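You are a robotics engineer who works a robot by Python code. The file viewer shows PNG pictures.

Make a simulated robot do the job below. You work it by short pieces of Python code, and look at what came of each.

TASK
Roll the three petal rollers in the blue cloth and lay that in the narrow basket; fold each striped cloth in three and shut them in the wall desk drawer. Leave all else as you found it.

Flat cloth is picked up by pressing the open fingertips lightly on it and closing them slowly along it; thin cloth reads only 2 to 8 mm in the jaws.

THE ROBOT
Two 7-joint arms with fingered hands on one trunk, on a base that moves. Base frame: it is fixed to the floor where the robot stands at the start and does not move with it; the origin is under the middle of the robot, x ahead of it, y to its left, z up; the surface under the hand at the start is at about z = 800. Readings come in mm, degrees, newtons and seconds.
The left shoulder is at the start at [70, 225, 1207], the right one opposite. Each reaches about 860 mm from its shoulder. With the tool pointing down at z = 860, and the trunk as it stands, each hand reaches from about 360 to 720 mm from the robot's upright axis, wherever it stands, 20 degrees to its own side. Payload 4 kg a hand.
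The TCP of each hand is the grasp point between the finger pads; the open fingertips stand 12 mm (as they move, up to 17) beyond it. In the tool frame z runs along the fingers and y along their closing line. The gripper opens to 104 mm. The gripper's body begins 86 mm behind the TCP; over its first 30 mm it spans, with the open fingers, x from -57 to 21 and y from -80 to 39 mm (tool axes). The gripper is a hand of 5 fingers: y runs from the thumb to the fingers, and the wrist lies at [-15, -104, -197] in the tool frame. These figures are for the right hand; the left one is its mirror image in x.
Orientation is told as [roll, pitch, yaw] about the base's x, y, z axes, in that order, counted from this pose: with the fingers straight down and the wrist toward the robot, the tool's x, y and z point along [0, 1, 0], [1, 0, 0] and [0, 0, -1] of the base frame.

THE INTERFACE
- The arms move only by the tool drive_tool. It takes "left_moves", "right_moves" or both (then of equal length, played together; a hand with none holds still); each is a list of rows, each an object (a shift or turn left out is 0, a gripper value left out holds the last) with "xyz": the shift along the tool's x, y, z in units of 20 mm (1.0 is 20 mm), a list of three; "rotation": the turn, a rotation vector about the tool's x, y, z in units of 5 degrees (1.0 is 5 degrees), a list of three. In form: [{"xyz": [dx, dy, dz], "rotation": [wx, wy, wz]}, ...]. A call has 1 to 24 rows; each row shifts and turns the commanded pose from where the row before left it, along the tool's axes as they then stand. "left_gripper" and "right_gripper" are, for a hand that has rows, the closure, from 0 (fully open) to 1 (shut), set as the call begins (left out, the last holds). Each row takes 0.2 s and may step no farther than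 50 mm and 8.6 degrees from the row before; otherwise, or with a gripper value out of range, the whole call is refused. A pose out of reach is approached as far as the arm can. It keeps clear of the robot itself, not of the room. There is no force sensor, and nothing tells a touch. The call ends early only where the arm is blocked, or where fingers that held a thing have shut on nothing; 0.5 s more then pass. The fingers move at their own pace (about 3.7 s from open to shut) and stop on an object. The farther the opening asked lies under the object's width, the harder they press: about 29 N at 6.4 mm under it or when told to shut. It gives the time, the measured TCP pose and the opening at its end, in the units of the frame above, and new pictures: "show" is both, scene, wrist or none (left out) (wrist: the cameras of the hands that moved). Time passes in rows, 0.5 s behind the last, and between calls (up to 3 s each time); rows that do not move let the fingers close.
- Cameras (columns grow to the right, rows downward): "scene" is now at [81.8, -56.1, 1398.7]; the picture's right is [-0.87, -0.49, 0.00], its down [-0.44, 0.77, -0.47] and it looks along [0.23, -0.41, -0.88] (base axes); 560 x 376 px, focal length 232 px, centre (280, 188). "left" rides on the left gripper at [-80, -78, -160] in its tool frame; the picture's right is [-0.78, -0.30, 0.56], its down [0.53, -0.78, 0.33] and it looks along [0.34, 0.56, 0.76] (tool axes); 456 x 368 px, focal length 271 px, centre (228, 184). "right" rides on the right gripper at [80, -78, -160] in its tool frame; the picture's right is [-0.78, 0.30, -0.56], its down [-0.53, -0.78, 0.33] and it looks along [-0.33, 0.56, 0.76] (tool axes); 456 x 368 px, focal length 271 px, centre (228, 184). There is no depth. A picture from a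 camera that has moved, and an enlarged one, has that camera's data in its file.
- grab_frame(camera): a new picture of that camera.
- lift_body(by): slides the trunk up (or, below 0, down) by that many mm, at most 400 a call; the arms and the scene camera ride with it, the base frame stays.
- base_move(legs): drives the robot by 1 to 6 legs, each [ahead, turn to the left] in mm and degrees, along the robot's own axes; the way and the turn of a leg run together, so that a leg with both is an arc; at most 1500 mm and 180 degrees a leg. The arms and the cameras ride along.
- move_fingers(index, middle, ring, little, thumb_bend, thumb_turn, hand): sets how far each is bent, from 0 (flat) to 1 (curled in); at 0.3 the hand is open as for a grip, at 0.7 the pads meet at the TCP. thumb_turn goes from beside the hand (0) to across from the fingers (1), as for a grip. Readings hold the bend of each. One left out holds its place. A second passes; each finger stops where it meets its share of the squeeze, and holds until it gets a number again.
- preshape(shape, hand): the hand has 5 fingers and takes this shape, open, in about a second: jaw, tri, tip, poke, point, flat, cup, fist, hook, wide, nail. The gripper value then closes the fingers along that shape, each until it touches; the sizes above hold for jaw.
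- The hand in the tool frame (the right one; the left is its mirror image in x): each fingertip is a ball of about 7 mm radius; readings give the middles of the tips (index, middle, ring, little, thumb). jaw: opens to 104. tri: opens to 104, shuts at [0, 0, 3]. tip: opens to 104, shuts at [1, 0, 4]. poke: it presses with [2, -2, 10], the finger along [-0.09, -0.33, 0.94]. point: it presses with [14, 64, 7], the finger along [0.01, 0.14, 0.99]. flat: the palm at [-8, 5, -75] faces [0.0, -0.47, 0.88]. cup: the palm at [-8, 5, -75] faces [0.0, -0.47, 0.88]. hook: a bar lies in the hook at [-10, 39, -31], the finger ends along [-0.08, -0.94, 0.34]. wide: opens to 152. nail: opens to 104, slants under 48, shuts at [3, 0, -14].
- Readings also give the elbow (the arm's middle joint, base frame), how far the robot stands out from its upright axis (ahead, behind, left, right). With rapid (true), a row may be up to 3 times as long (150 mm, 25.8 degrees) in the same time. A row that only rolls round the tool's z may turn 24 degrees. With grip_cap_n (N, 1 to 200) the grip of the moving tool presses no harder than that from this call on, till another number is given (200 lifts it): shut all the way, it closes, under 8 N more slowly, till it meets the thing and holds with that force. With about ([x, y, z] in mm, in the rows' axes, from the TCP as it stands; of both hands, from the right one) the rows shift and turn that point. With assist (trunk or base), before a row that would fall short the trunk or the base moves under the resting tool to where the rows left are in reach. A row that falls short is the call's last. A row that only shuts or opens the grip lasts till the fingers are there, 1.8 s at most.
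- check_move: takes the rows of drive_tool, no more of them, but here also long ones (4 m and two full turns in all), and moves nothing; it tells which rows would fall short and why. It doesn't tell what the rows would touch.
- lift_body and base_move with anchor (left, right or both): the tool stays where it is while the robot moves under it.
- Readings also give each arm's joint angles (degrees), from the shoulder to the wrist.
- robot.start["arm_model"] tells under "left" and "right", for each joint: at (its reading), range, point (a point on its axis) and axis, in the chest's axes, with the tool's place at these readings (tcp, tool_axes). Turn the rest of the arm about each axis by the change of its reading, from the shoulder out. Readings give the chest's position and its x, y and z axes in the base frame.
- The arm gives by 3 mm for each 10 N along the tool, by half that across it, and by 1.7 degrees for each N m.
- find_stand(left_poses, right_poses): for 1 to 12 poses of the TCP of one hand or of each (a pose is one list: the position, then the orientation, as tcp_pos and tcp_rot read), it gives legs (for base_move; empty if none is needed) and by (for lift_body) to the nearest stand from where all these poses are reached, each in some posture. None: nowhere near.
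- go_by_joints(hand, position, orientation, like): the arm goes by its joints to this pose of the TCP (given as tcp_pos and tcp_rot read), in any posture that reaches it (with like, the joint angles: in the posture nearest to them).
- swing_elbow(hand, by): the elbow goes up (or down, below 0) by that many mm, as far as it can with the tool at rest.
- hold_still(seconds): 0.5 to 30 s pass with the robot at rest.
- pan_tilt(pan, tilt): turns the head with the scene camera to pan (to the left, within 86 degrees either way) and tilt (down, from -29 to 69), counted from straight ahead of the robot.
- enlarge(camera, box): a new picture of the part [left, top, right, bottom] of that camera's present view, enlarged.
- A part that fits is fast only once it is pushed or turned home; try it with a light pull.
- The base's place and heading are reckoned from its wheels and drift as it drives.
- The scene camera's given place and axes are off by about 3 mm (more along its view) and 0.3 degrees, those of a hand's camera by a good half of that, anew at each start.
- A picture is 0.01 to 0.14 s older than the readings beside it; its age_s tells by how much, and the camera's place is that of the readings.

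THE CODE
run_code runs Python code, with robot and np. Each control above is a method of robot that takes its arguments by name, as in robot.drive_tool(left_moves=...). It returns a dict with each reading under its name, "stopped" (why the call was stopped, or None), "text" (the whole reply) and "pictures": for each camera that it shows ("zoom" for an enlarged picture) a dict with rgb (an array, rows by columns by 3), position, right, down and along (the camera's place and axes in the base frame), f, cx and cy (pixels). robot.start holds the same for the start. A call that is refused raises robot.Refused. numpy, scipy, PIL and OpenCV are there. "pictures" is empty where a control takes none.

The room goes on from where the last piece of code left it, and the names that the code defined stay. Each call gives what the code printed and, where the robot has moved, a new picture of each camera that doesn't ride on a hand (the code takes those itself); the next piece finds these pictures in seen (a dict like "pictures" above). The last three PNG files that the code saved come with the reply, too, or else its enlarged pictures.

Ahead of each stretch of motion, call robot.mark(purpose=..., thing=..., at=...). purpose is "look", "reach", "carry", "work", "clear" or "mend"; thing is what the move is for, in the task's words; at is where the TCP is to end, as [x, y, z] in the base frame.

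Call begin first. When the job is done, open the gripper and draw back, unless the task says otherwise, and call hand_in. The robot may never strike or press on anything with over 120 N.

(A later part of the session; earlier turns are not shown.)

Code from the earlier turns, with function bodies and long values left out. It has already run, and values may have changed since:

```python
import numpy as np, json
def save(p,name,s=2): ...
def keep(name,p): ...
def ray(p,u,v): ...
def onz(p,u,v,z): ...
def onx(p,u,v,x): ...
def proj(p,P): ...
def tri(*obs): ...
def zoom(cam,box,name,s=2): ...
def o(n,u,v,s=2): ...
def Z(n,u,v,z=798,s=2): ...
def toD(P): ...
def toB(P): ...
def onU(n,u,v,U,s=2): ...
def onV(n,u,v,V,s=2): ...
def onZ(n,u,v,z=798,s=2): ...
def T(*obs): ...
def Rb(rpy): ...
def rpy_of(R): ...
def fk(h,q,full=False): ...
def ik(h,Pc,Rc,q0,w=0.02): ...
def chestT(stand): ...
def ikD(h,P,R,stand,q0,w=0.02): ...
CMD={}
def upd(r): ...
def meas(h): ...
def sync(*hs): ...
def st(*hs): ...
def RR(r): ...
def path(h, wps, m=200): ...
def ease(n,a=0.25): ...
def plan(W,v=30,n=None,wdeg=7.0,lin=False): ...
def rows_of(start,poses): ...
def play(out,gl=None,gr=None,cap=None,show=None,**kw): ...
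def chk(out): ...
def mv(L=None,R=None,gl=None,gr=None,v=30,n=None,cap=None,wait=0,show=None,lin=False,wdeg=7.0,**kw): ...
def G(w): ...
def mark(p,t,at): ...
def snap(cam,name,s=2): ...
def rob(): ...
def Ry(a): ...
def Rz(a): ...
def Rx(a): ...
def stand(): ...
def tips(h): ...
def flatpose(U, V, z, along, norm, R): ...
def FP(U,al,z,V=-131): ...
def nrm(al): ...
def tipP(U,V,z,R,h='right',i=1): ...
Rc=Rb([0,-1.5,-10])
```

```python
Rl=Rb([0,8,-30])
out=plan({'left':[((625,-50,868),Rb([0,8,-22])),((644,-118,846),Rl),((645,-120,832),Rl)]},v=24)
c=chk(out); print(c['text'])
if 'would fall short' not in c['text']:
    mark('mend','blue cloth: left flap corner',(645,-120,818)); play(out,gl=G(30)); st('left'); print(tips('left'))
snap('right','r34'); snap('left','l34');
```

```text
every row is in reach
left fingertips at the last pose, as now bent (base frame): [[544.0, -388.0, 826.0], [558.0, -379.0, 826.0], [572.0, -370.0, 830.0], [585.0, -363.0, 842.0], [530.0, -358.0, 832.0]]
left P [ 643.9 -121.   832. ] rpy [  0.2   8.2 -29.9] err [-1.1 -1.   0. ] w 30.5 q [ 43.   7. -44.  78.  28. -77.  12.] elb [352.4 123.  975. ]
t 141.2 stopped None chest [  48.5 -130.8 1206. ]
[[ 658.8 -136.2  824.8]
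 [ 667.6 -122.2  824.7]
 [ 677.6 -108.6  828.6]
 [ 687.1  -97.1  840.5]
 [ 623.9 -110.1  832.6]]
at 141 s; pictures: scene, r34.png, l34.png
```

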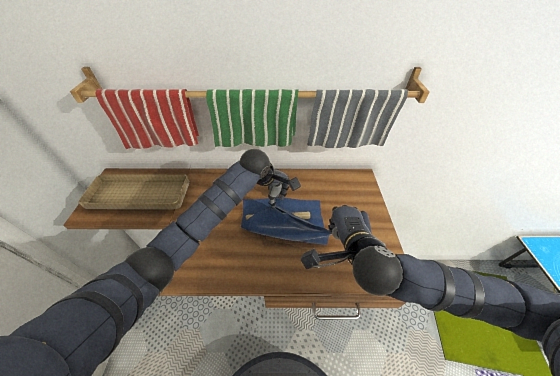

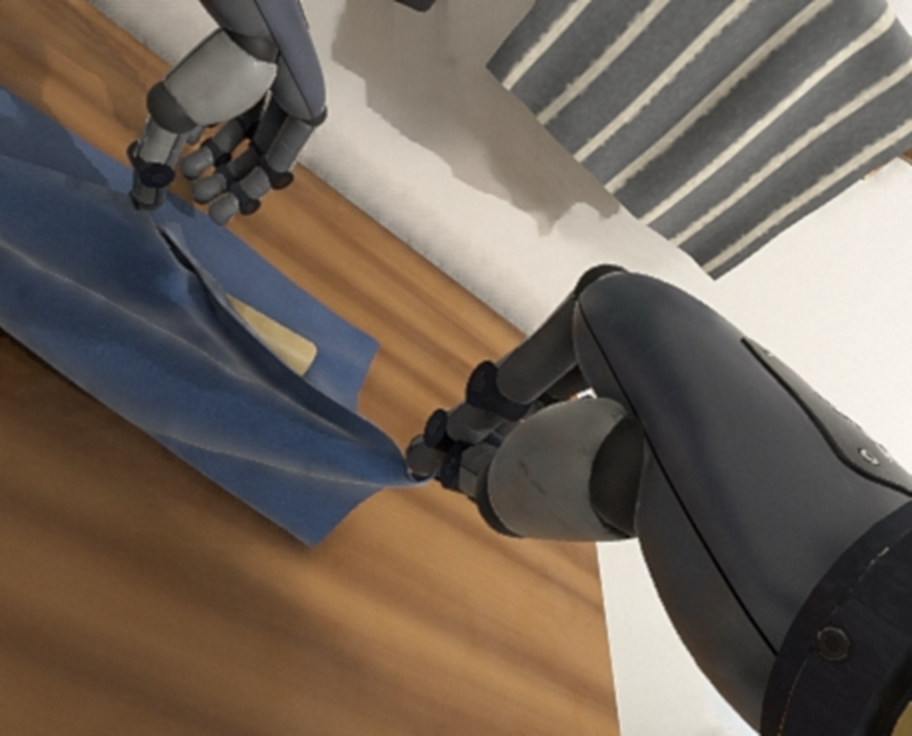

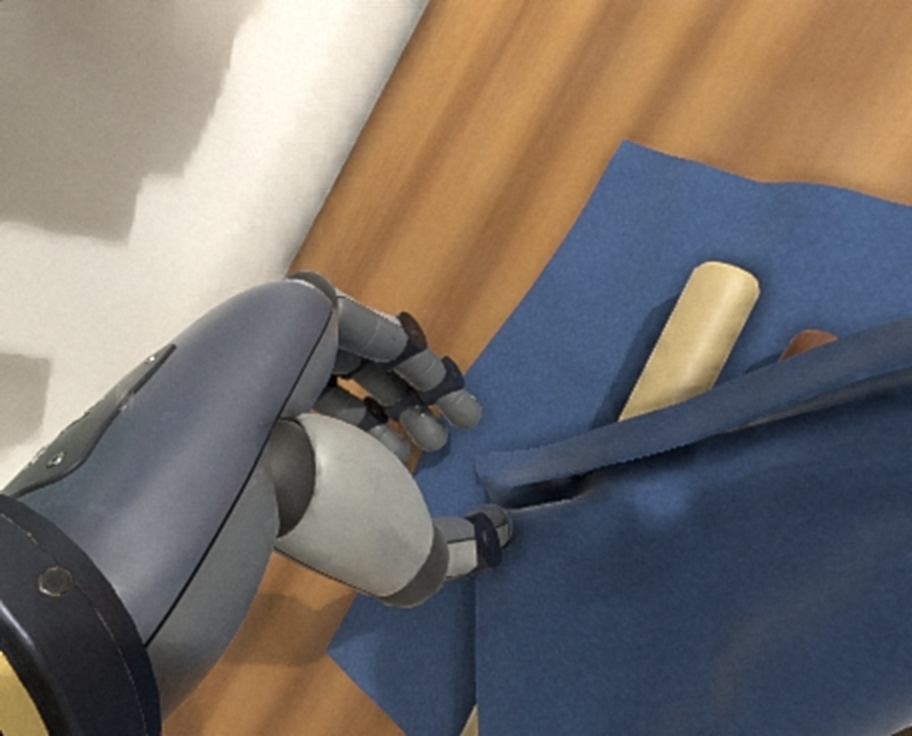

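```python
print(T(o('l34',477,453),o('z47',475,212),o('z50',400,240)))
mv(L=[((642,-123,817.8),Rl)],n=3)
mv(L=[(CMD['left'][0],)],gl=1,cap=20,n=1); st('left'); print(tips('left'))
mark('mend','blue cloth: open the flap',(625,-112,848))
mv(L=[((638,-121,830),),((622,-110,852),)],v=12); st('left')
snap('right','r35'); snap('left','l35'); zoom('scene',[215,170,365,290],'z51',2);
```

```text
(array([ 662.1, -119.3,  797.3]), [1.4, 2.7, 5.4])
left P [ 641.6 -123.   818.5] rpy [  0.2   8.2 -29.9] err [-0.4  0.   0.7] w 0.0 q [ 42.   7. -44.  77.  27. -76.  12.] elb [348.8 121.4 971. ]
t 143.9 stopped None chest [  48.5 -130.8 1206. ]
[[ 640.3 -130.8  813.8]
 [ 647.1 -112.9  813.9]
 [ 655.1  -98.4  818.2]
 [ 665.8  -87.6  829.5]
 [ 635.1 -120.1  815.8]]
left P [ 621.3 -110.6  852.8] rpy [  0.2   7.9 -30.1] err [-0.7 -0.6  0.8] w 0.0 q [ 41.  10. -43.  87.  28. -82.  14.] elb [343.8 139.9 969. ]
t 145.5 stopped None chest [  48.4 -130.7 1206. ]
at 147 s; pictures: scene, r35.png, l35.png, z51.png
```

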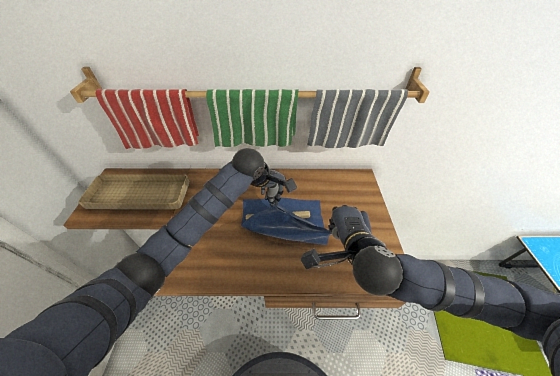

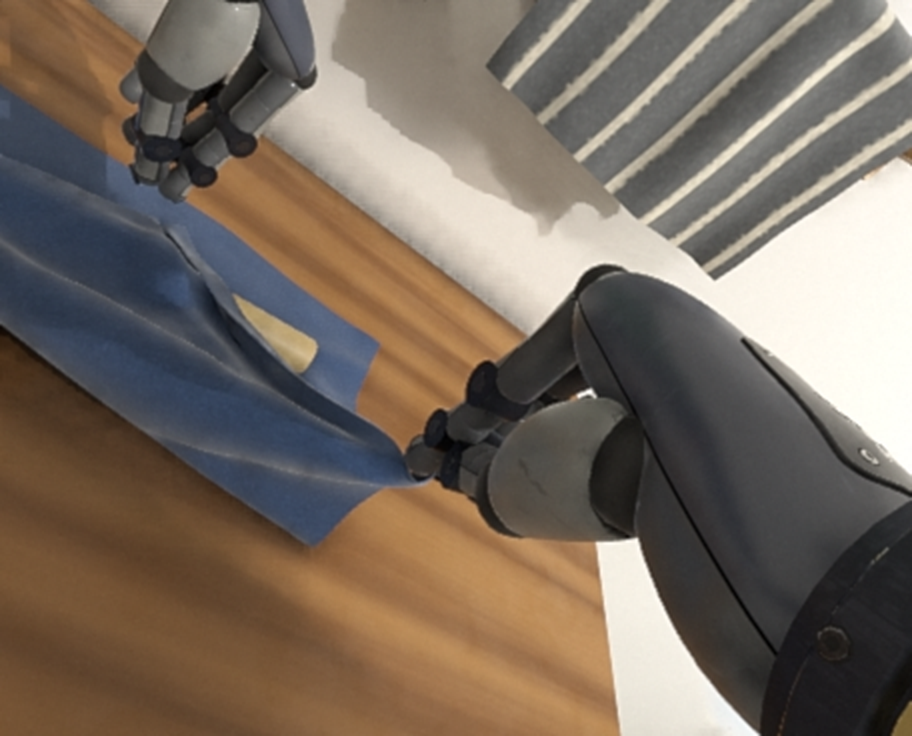

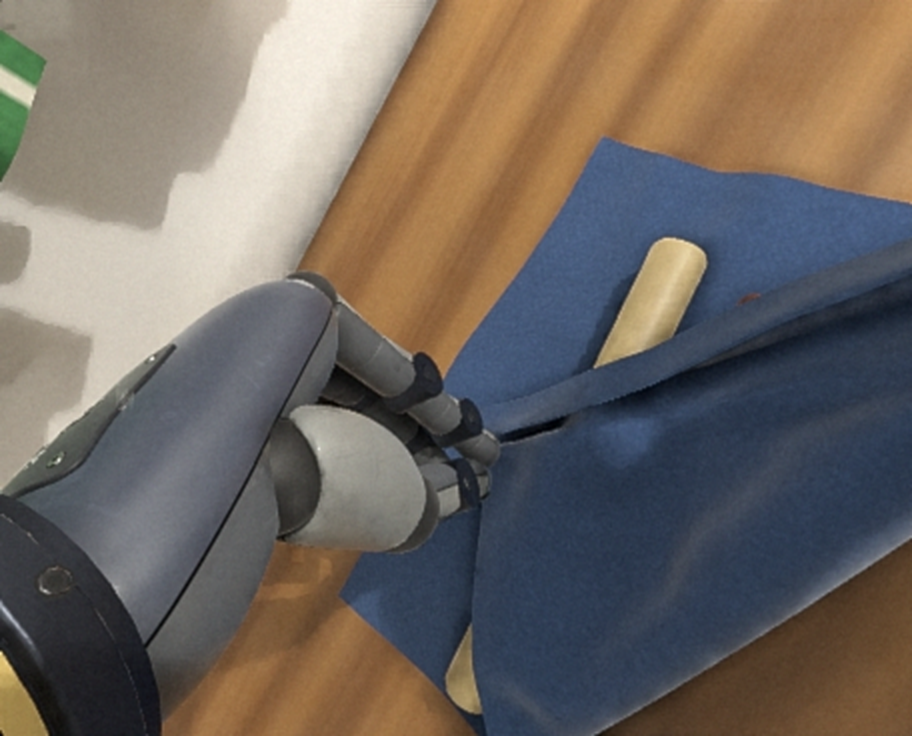

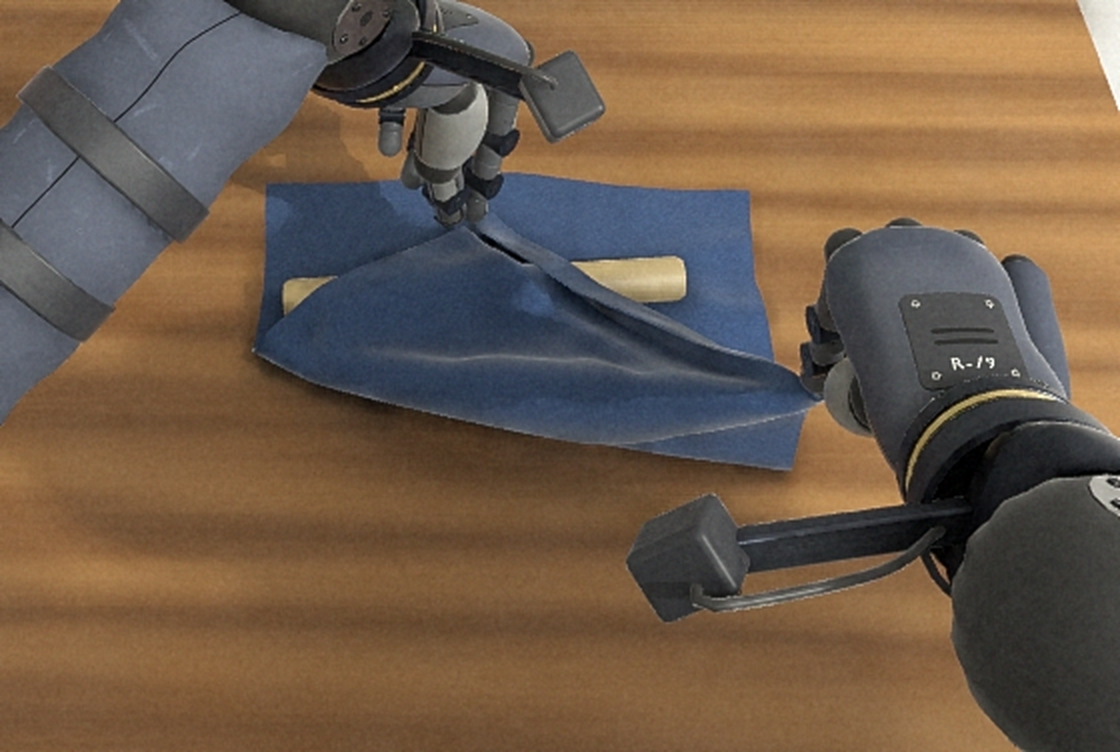

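```python
zoom('left',[200,160,340,280],'z52',2);zoom('scene',[255,195,305,230],'z53',2);zoom('right',[40,70,140,160],'z54',2);
```

```text
at 150 s; pictures: z52.png, z53.png, z54.png
```

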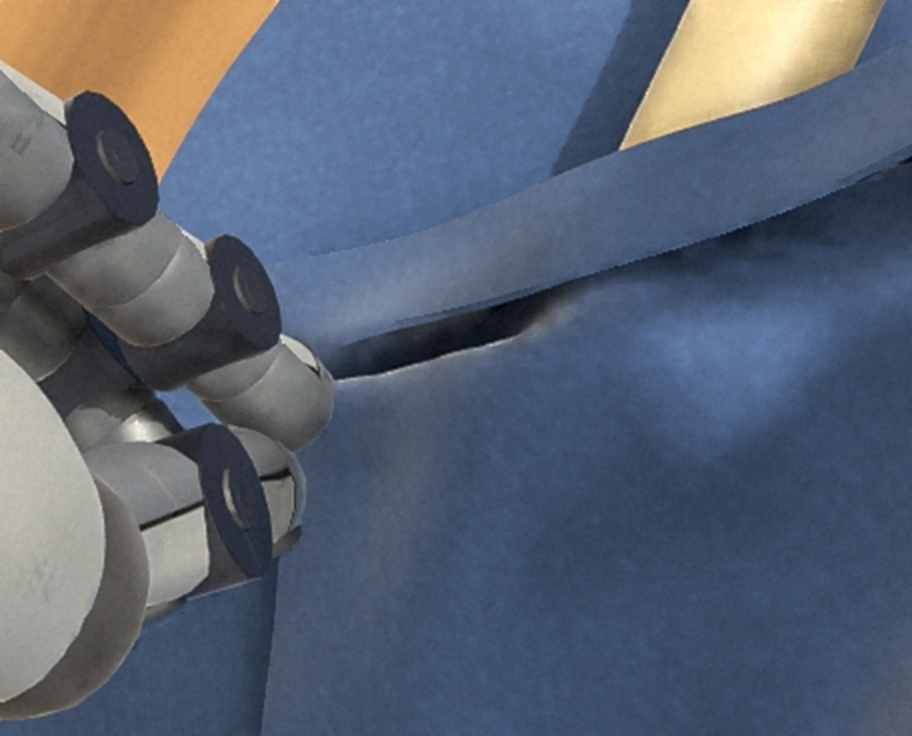

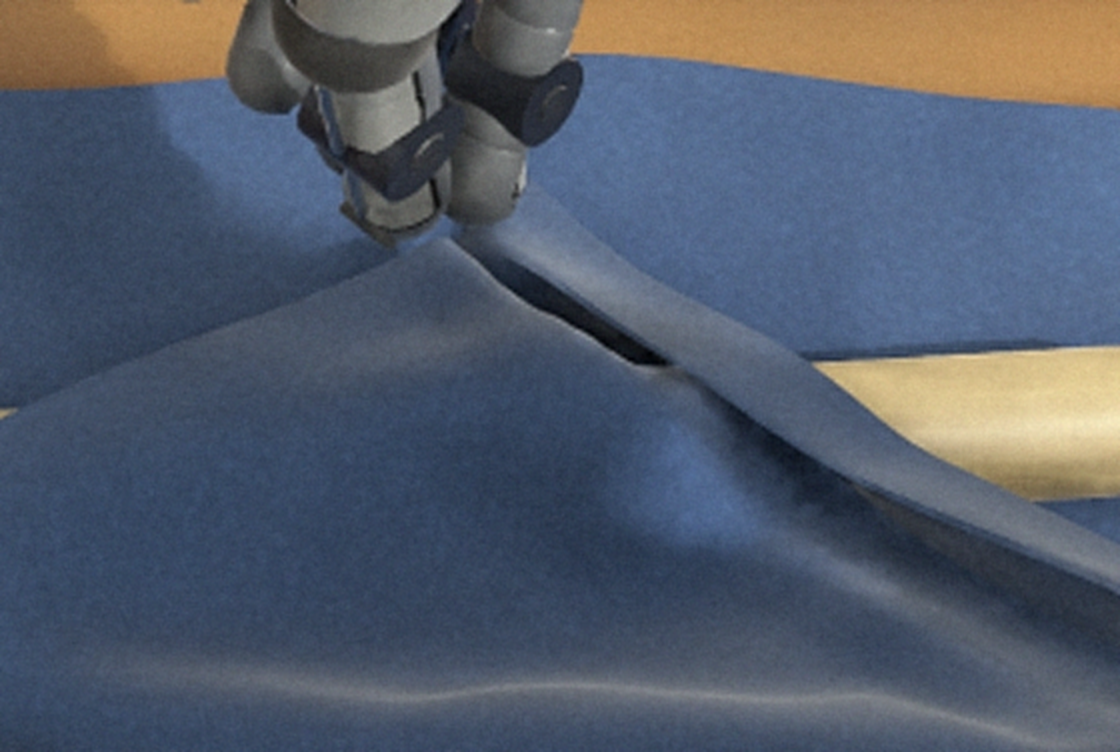

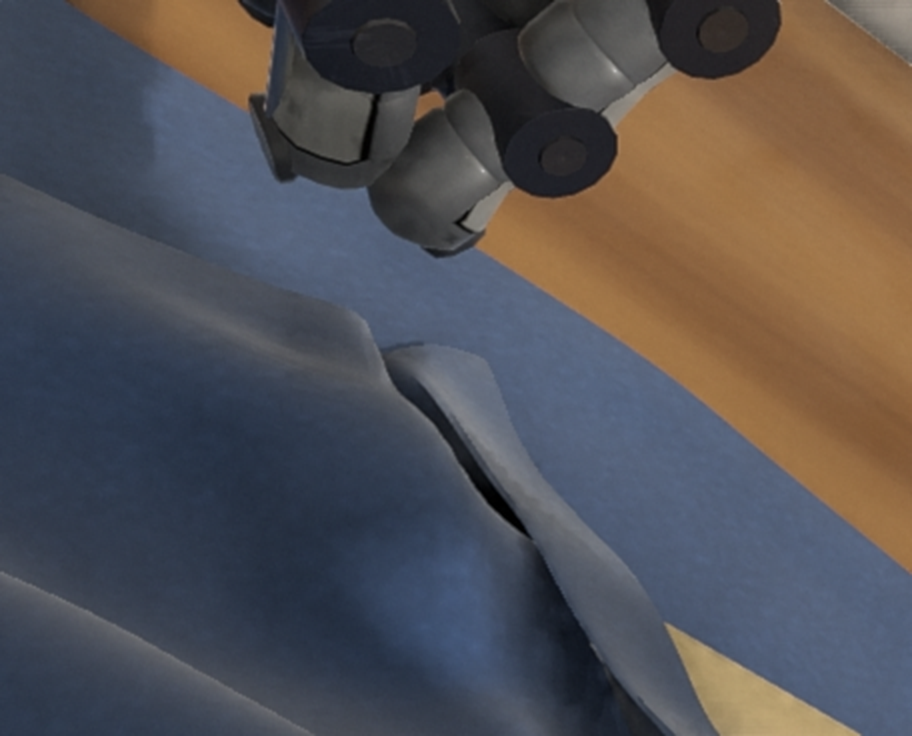

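```python
print('slit end',T(o('z53',665,365),o('z52',570,287),o('z54',530,540)))
print('T1',T(o('z53',447,240),o('z54',365,320)));print('T2',T(o('z53',535,185),o('z54',487,358)))
def curve3d(n1,c1,n2,c2):
    # intersect rays of points c1 with polyline c2 in another view
    out=[]
    c2=np.array(c2,float); t=np.linspace(0,len(c2)-1,200); C=np.c_[np.interp(t,range(len(c2)),c2[:,0]),np.interp(t,range(len(c2)),c2[:,1])]
    for u,v in c1:
        best=min((T(o(n1,u,v),o(n2,a,b)) for a,b in C),key=lambda x:sum(x[1])); out.append(best)
    return out
for b in curve3d('z52',[(400,237),(500,197),(620,150),(850,70)],'z54',[(487,358),(510,430),(545,490),(630,570),(668,630),(720,735)]): print('outer',b)
for b in curve3d('z52',[(400,325),(500,300),(620,262),(850,180)],'z54',[(410,360),(450,420),(520,520),(590,640),(670,735)]): print('inner',b)
```

```text
slit end (array([ 611.3, -146.9,  817.6]), [9.0, 5.8, 14.8])
T1 (array([ 643.9, -112.4,  807.3]), [3.8, 4.8])
T2 (array([ 657.3, -125.6,  803.7]), [2.8, 3.4])
outer (array([ 639.3, -139.7,  807.5]), [0.2, 0.2])
outer (array([ 626.7, -151.7,  812.7]), [0.2, 0.2])
outer (array([ 611.7, -164.1,  821.8]), [0.2, 0.1])
outer (array([ 591. , -184. ,  825.1]), [1.0, 1.0])
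inner (array([ 629.4, -129.9,  814.3]), [0.1, 0.1])
inner (array([ 616.2, -140.2,  820.4]), [0.1, 0.0])
inner (array([ 603.4, -151.9,  825.1]), [0.2, 0.2])
inner (array([ 583.3, -172.3,  830.7]), [0.1, 0.1])
at 150 s; pictures: none, as the robot has not moved
```

```python
Rl=Rb([0,1,-42])
mark('mend','blue cloth: left flap corner',(641,-124,813))
mv(L=[((634,-119,842),Rb([0,3,-38])),((641,-124,830),Rl)],gl=G(31),n=6)
mv(L=[((641,-124,812.3),Rl)],n=3); st('left'); print(tips('left'))
mv(L=[(CMD['left'][0],)],gl=1,cap=20,n=1); st('left'); print(tips('left'))
mv(L=[((639,-123,824),),((630,-117,840),)],v=12); st('left')
snap('right','r36'); snap('left','l36'); zoom('scene',[215,170,365,290],'z55',2);
```

```text
left P [ 640.3 -124.5  813.2] rpy [  0.2   1.1 -42. ] err [-0.7 -0.5  0.9] w 31.6 q [ 39.  11. -44.  80.  34. -67.  -2.] elb [334.6 143.5 961. ]
t 152.3 stopped None chest [  48.4 -130.7 1206. ]
[[ 653.2 -143.8  808.5]
 [ 664.  -130.7  809. ]
 [ 676.2 -119.2  813. ]
 [ 687.7 -110.2  825.4]
 [ 623.  -109.5  810.5]]
left P [ 640.3 -124.4  813.2] rpy [  0.1   1.1 -41.9] err [-0.7 -0.4  0.9] w 0.0 q [ 39.  11. -44.  80.  34. -67.  -2.] elb [334.6 143.5 961. ]
t 154.8 stopped None chest [  48.3 -130.8 1205.9]
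[[ 639.5 -134.   808. ]
 [ 645.  -114.7  811. ]
 [ 659.2 -103.5  813.8]
 [ 668.6  -95.2  825. ]
 [ 638.9 -121.5  810.2]]
left P [ 629.2 -117.2  841. ] rpy [  0.2   1.  -41.9] err [-0.8 -0.2  1. ] w 0.0 q [ 39.  13. -43.  86.  35. -71.   0.] elb [333.7 155.2 963. ]
t 156.0 stopped None chest [  48.4 -130.7 1206. ]
at 156 s; pictures: scene, r36.png, l36.png, z55.png
```

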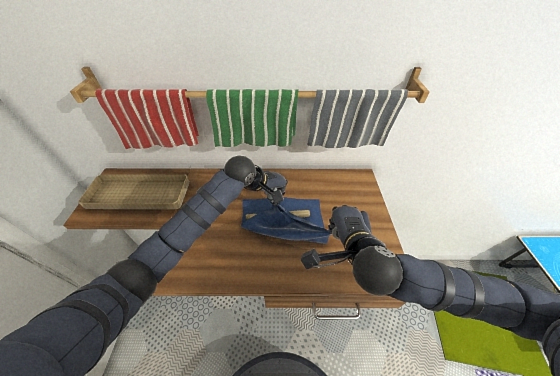

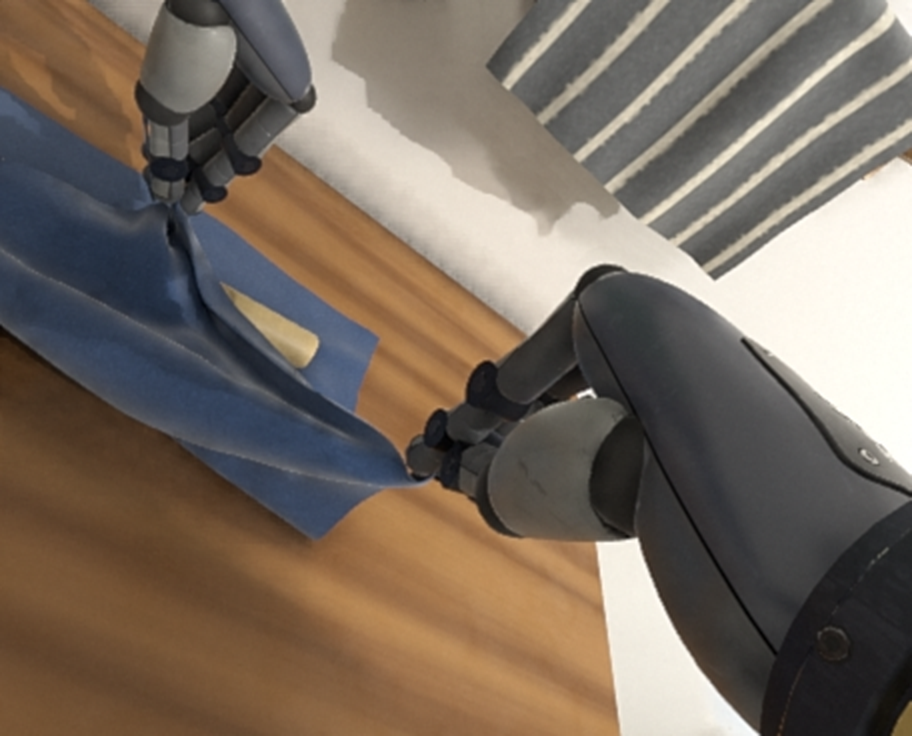

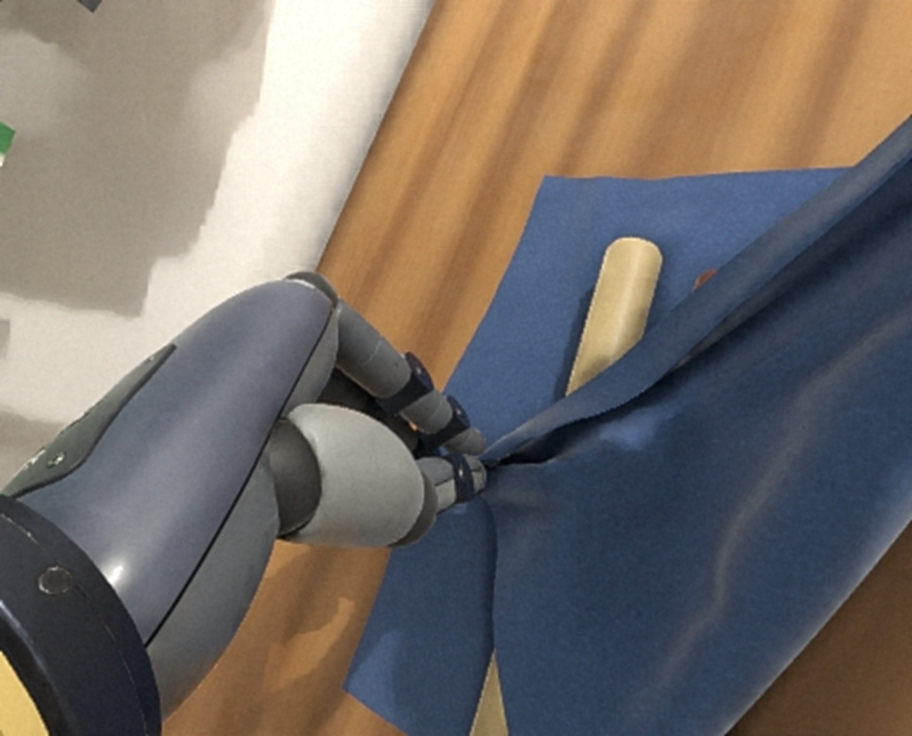

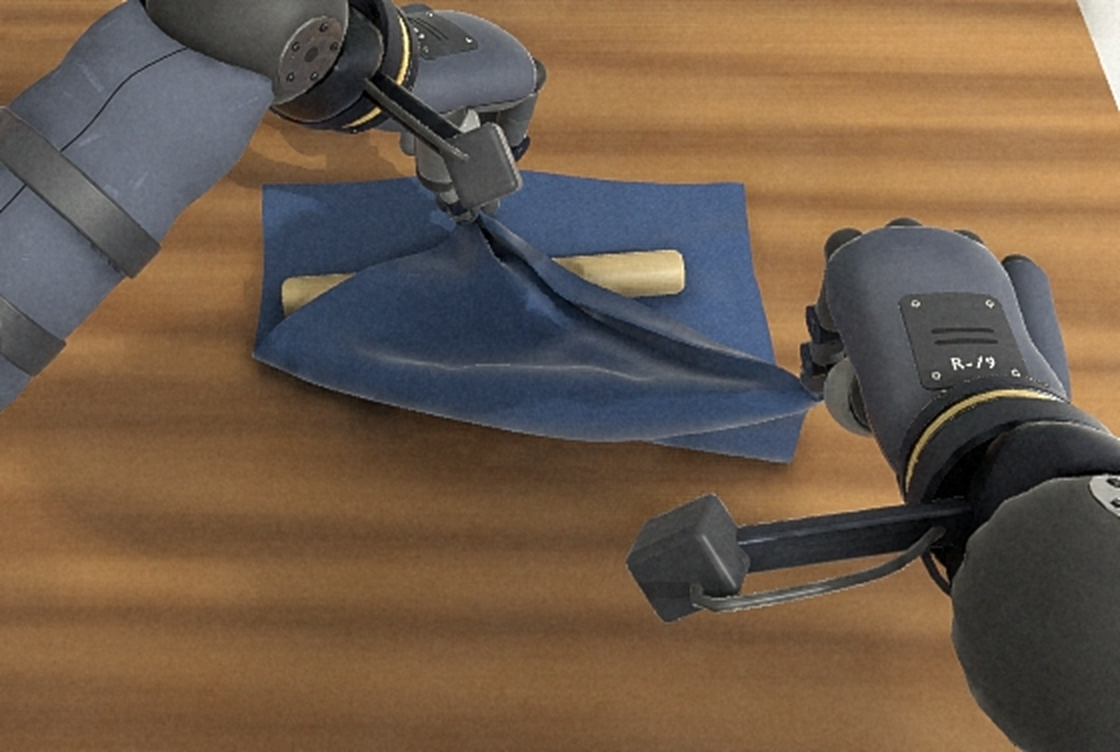

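```python
out=plan({'left':[((592,-72,884),Rb([0,0,-30])),((522,-24,903),Rb([0,0,-16])),((462,-13,860),Rb([0,-3,-10])),((440,-11,822),Rb([0,-5,-10]))],
          'right':[((487,-267,903),Rb([0,-12,3])),((468,-261,892),Rb([0,0,6])),((427,-256,850),Rb([0,0,8])),((410,-254,820),Rb([0,-3,8]))]},v=18)
c=chk(out); print(c['text'][:300])
if 'would fall short' not in c['text']:
    mark('mend','blue cloth: open the flap',(440,-11,822)); play(out); st()
snap('right','r37'); snap('left','l37'); zoom('scene',[205,175,355,300],'z56',2);
```

```text
every row is in reach
left fingertips at the last pose, as now bent (base frame): [[404.0, -196.0, 817.0], [402.0, -177.0, 819.0], [413.0, -166.0, 822.0], [421.0, -154.0, 834.0], [397.0, -186.0, 820.0]]
right fingertips at the last pose, as now bent (base frame): [[275.0, -393.0, 816.0], [274.0, -41
left P [438.7 -12.8 823.1] rpy [ -0.2  -5.1 -10.2] err [-1.3 -1.8  1.1] w 0.0 q [  2.  33. -41. 133.  -1. -78.  42.] elb [142.  261.3 922. ]
right P [ 410.3 -252.4  821.2] rpy [ 0.5 -2.9  8.1] err [0.3 1.6 1.2] w 0.0 q [ 26.  48. -72. 137.   1. -82.  72.] elb [ 228.8 -587.7  998. ]
t 160.7 stopped None chest [  48.1 -130.7 1206.5]
at 162 s; pictures: scene, r37.png, l37.png, z56.png
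```

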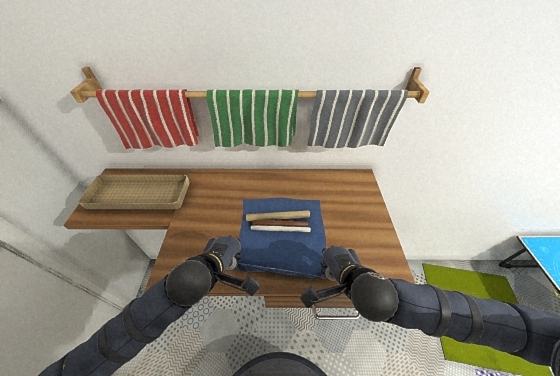

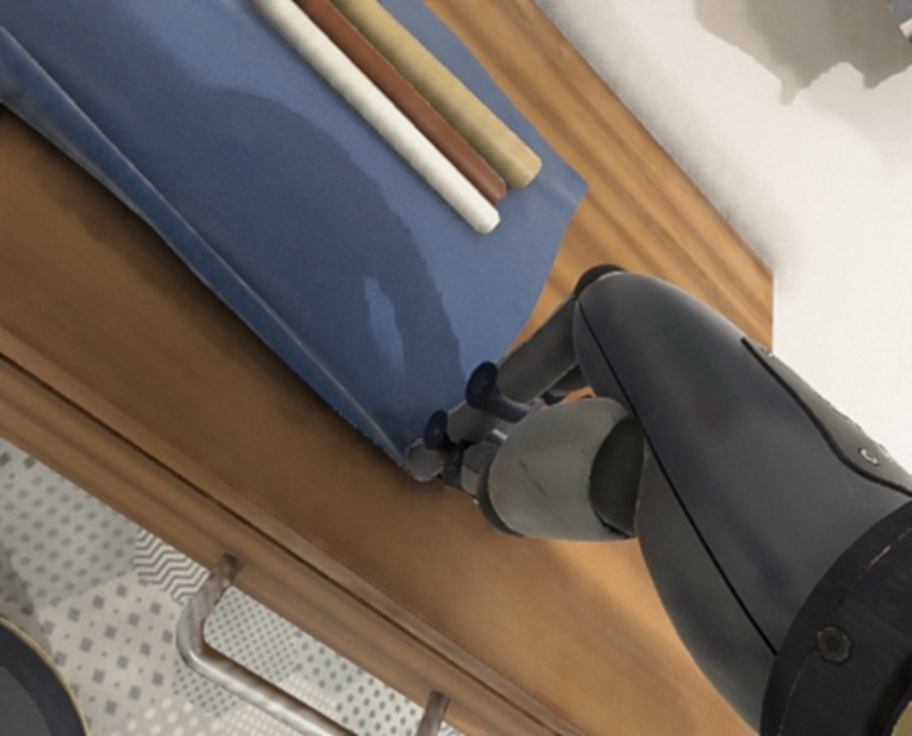

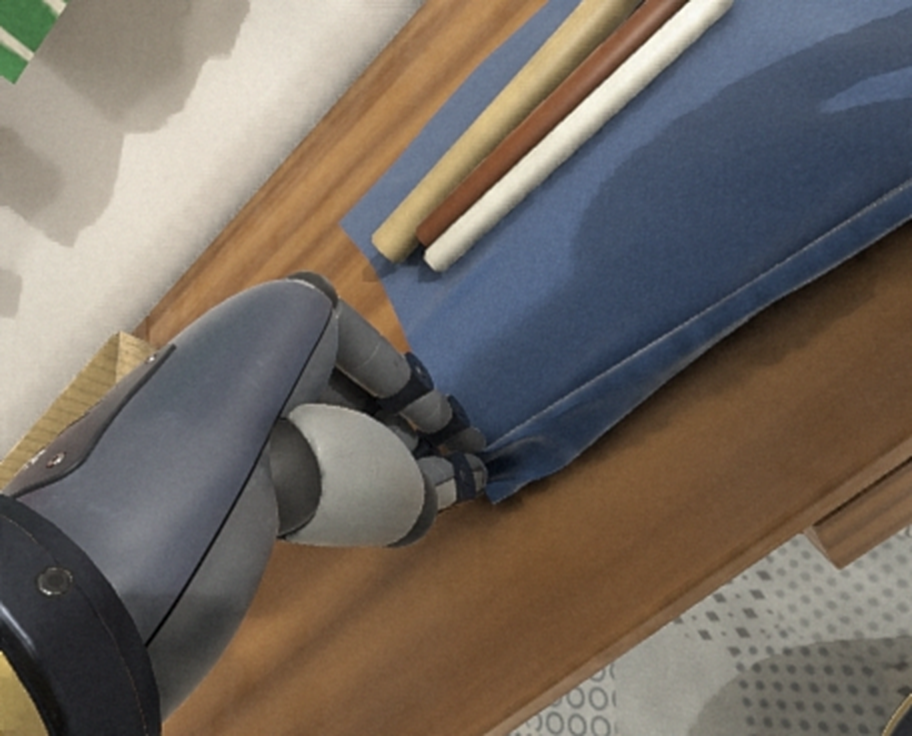

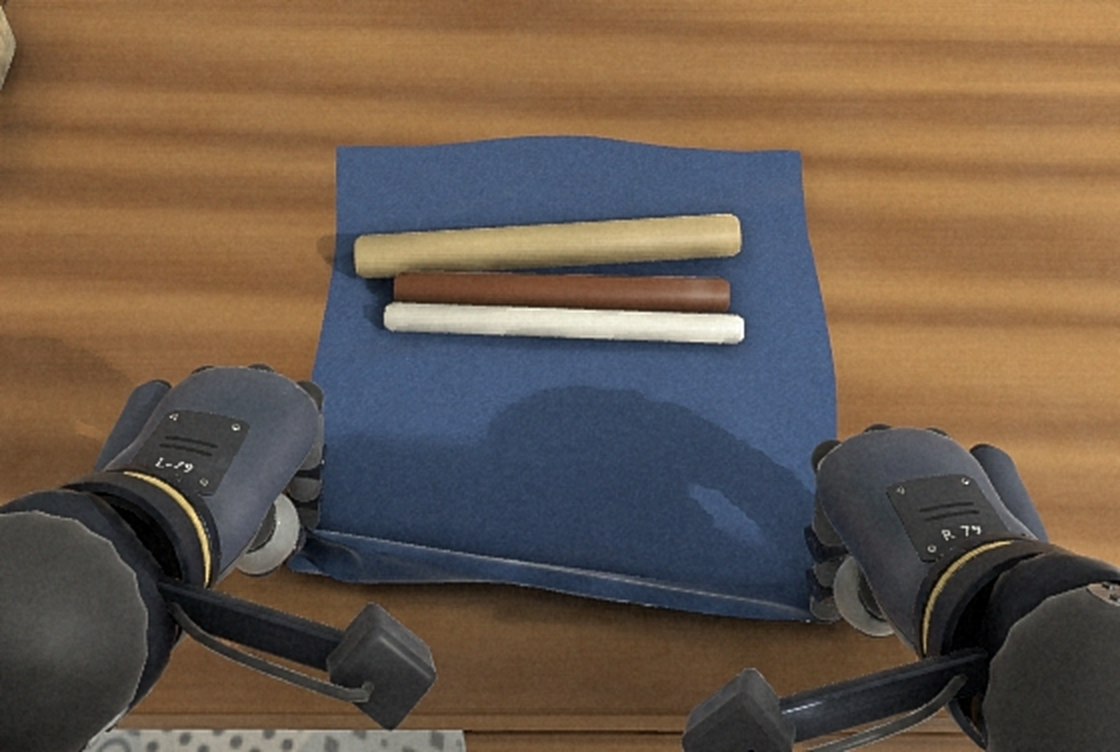

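```python
for k,(u,v) in {'FL':(336,147),'FR':(801,151),'F1':(400,146),'Fm':(560,135),'F2':(740,152),'Ledge':(338,200),'Redge':(808,210)}.items(): print(k,onZ('z56',u,v,801))
print('yel',onZ('z56',356,257,812),onZ('z56',741,235,812),'brown',onZ('z56',394,289,810),onZ('z56',729,295,810),'white',onZ('z56',385,317,808),onZ('z56',744,329,808))
mark('clear','blue cloth',(415,-251,840))
mv(L=[((437,-15,816),)],R=[((409,-251,816),)],n=2)
mv(L=[((430,-15,820),)],R=[((404,-251,820),)],gl=G(19),gr=G(19),n=4); st()
RL=Rb([0,-1.5,-8]);RRt=Rb([0,-1.5,8])
out=plan({'left':[((432,-13,846),RL),((560,-12,868),RL),((650,-14,846),RL),((657,-15,828),RL)],
          'right':[((410,-253,846),RRt),((555,-252,868),RRt),((648,-249,846),RRt),((655,-248,828),RRt)]},v=30)
c=chk(out); print(c['text'][:300])
if 'would fall short' not in c['text']:
    mark('reach','far corners of the blue cloth',(657,-15,810)); play(out); st()
snap('right','r38'); snap('left','l38'); zoom('scene',[205,175,355,300],'z57',2);
```

```text
FL [676.7  -1.7 801. ]
FR [ 674.7 -264.8  801. ]
F1 [677.6 -37.9 801. ]
Fm [ 686.  -128.6  801. ]
F2 [ 673.8 -230.3  801. ]
Ledge [639.3  -6.9 801. ]
Redge [ 633.3 -264.   801. ]
yel [594.1 -22.5 812. ] [ 608.7 -224.4  812. ] brown [575.7 -43.7 810. ] [ 572.6 -215.4  810. ] white [560.2 -40.2 808. ] [ 553.8 -221.7  808. ]
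left P [429.7 -14.6 819.6] rpy [  0.   -5.1 -10.1] err [-0.3  0.4 -0.4] w 18.9 q [  0.  33. -41. 134.  -3. -78.  43.] elb [134.4 261.2 922. ]
right P [ 404.5 -252.3  819.8] rpy [ 0.2 -2.9  8.1] err [ 0.5 -1.3 -0.2] w 21.3 q [ 26.  48. -73. 137.   0. -83.  73.] elb [ 228.4 -586.8  998. ]
t 163.8 stopped None chest [  48.4 -130.7 1207. ]
every row is in reach
left fingertips at the last pose, as now bent (base frame): [[604.0, -295.0, 826.0], [614.0, -281.0, 826.0], [623.0, -267.0, 830.0], [632.0, -255.0, 842.0], [578.0, -272.0, 826.0]]
right fingertips at the last pose, as now bent (base frame): [[516.0, -492.0, 825.0], [512.0, -50
left P [656.5 -15.9 829.4] rpy [ 0.  -1.5 -8.3] err [-0.5 -0.9  1.4] w 18.9 q [ 32.  17. -36.  91.  15. -73.  27.] elb [300.  181.7 946. ]
right P [ 655.5 -248.4  827.4] rpy [ 0.1 -1.5  8.1] err [ 0.5 -0.4 -0.6] w 20.8 q [ 48.  31. -63.  92.  27. -65.  49.] elb [ 342. -510. 1019.]
t 167.2 stopped None chest [  48.5 -130.7 1207.3]
at 167 s; pictures: scene, r38.png, l38.png, z57.png
```

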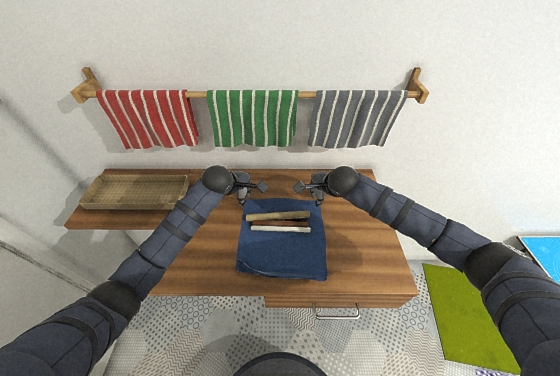

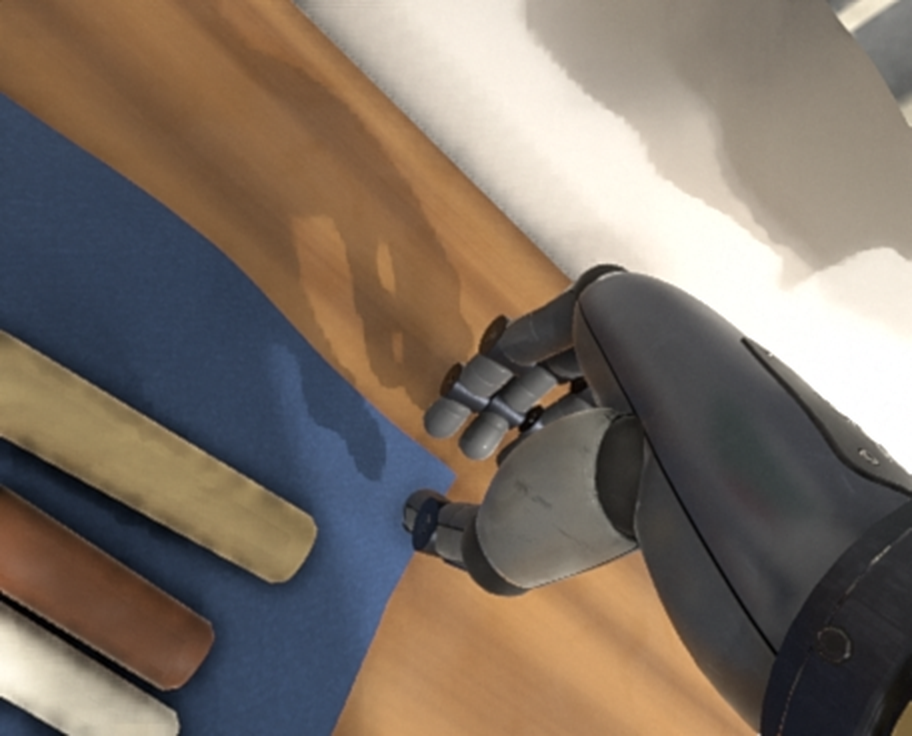

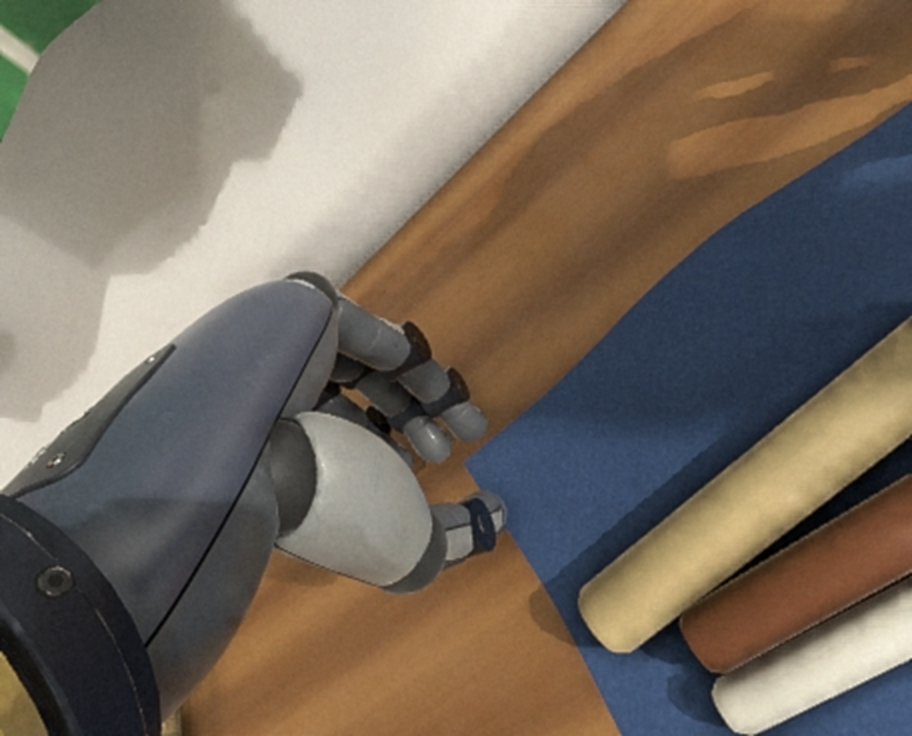

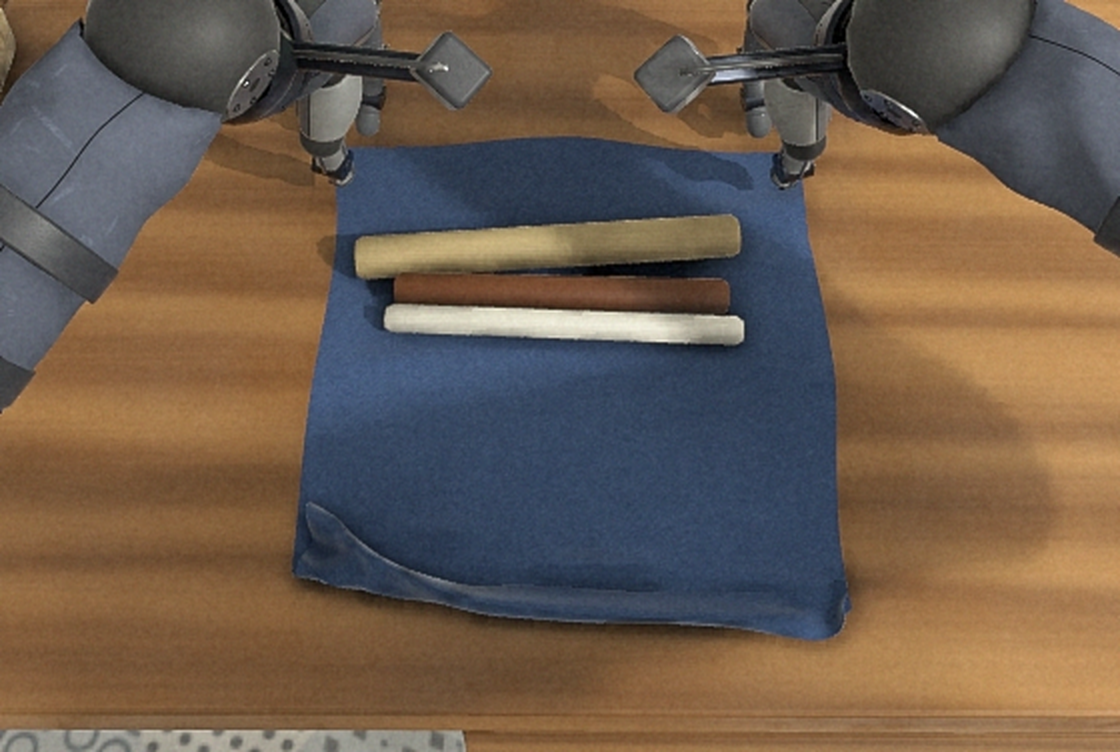

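```python
mv(L=[((655,-15,808.8),)],R=[((652.5,-249,808.8),)],n=3,gl=G(21),gr=G(21)); st(); print(tips('left'),tips('right'))
pl,pr=CMD['left'][0],CMD['right'][0]
mv(L=[(pl+[-7,0,0],)],R=[(pr+[-7,0,0],)],gl=1,gr=1,cap=20,n=4,wait=2); st(); print(tips('left'),tips('right'))
snap('right','r39'); snap('left','l39'); zoom('scene',[215,170,345,260],'z58',2);
```

```text
left P [653.6 -15.5 812.5] rpy [ 0.  -1.7 -8.3] err [-1.4 -0.5  3.7] w 20.8 q [ 31.  17. -36.  90.  14. -70.  28.] elb [293.3 182.  942. ]
right P [ 652.5 -248.7  811.7] rpy [ 0.2 -1.7  8.1] err [-0.   0.3  2.9] w 22.1 q [ 46.  31. -63.  90.  26. -63.  49.] elb [ 337.1 -508.9 1012. ]
t 168.2 stopped None chest [  47.  -130.7 1207.5]
[[670.5 -24.  808.6]
 [673.2  -7.8 809.5]
 [676.    9.2 813.1]
 [678.9  23.9 825.5]
 [635.4 -13.4 809.4]] [[ 669.6 -239.9  808.6]
 [ 671.5 -257.8  809.3]
 [ 674.4 -274.7  810.3]
 [ 677.7 -288.5  825.4]
 [ 635.3 -250.9  808.8]]
left P [646.7 -16.7 812.8] rpy [-0.1 -1.8 -8.4] err [-1.3 -1.7  4. ] w 0.0 q [ 30.  18. -36.  92.  14. -71.  28.] elb [289.4 183.6 939. ]
right P [ 645.2 -248.1  812.3] rpy [ 0.2 -1.7  8.2] err [-0.3  0.9  3.5] w 0.0 q [ 47.  32. -64.  92.  26. -64.  51.] elb [ 336.  -513.7 1014. ]
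t 169.9 stopped None chest [  46.9 -130.7 1207. ]
[[649.3 -21.9 809. ]
 [648.3  -4.2 808.6]
 [650.4  11.  812.5]
 [654.5  24.3 825.1]
 [641.1 -13.5 809.2]] [[ 646.3 -240.7  808.6]
 [ 647.2 -259.2  808.4]
 [ 649.3 -277.1  811.7]
 [ 651.4 -290.   824.4]
 [ 640.2 -250.   807.9]]
at 170 s; pictures: scene, r39.png, l39.png, z58.png
```

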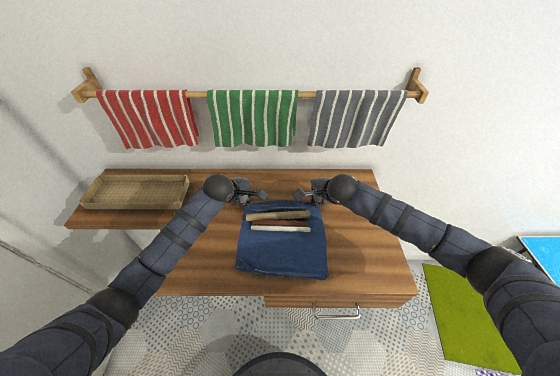

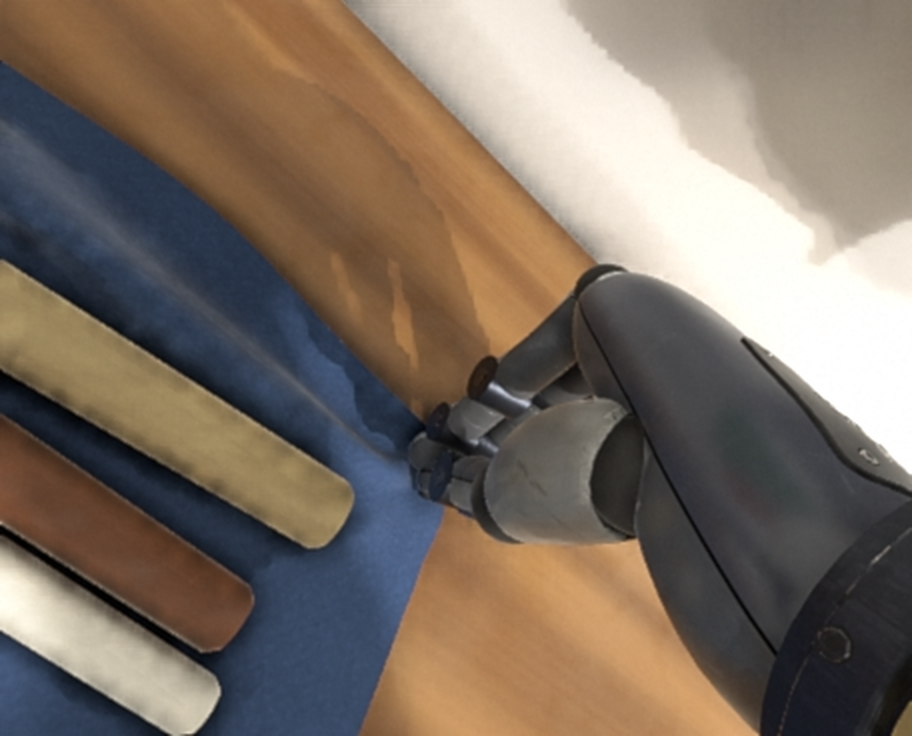

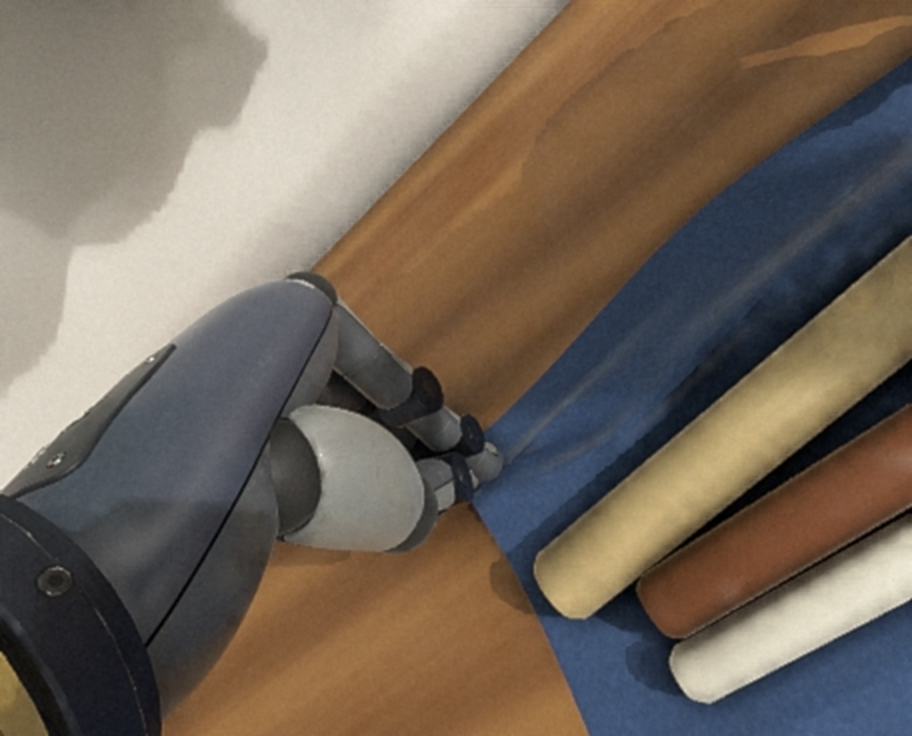

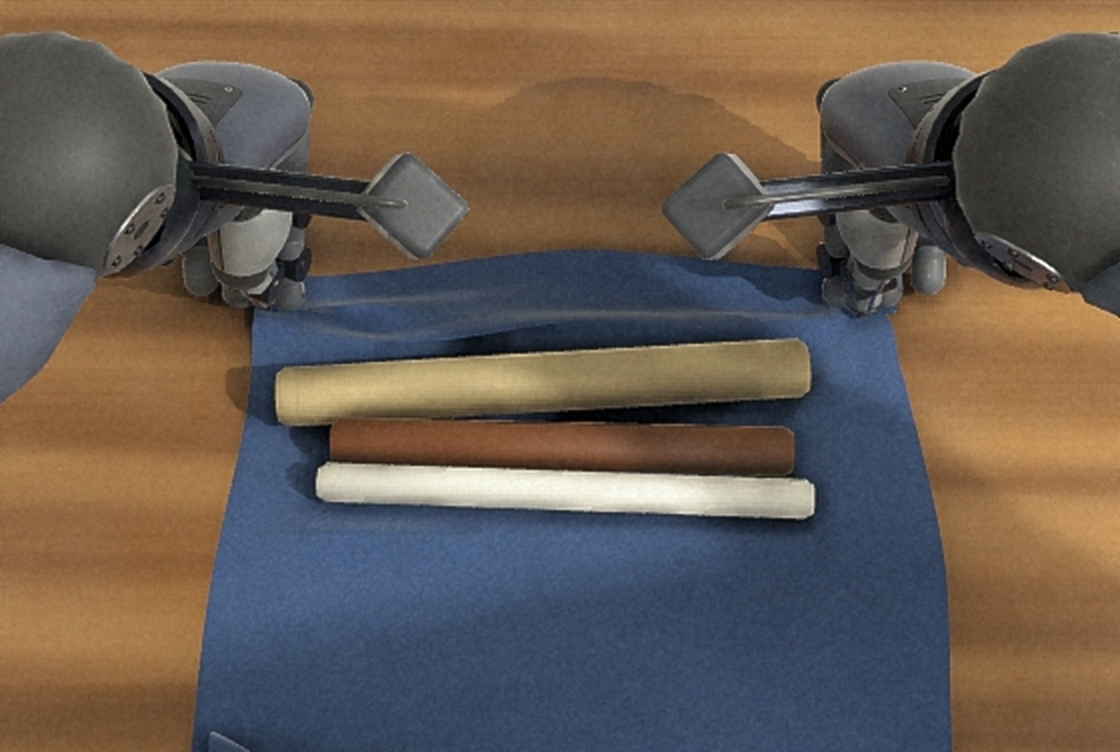

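```python
mark('work','blue cloth: far edge over the rollers',(636,-16,832))
mv(L=[((645,-16,820),),((636,-16,833),Rb([0,-6,-8]))],R=[((644,-248,820),),((636,-248,833),Rb([0,-6,8]))],v=9); st()
snap('right','r40'); snap('left','l40'); zoom('scene',[215,170,345,260],'z59',2);
```

```text
left P [634.9 -16.4 834.8] rpy [-0.1 -6.1 -8.1] err [-1.1 -0.4  1.8] w 0.0 q [ 27.  20. -36.  99.  11. -71.  31.] elb [275.6 197.2 936. ]
right P [ 636.6 -248.5  833.2] rpy [ 0.  -6.   8.1] err [ 0.6 -0.5  0.2] w 0.0 q [ 45.  34. -64.  99.  21. -65.  54.] elb [ 325.2 -526.2 1014. ]
t 171.5 stopped None chest [  48.5 -130.6 1207.3]
at 172 s; pictures: scene, r40.png, l40.png, z59.png
```

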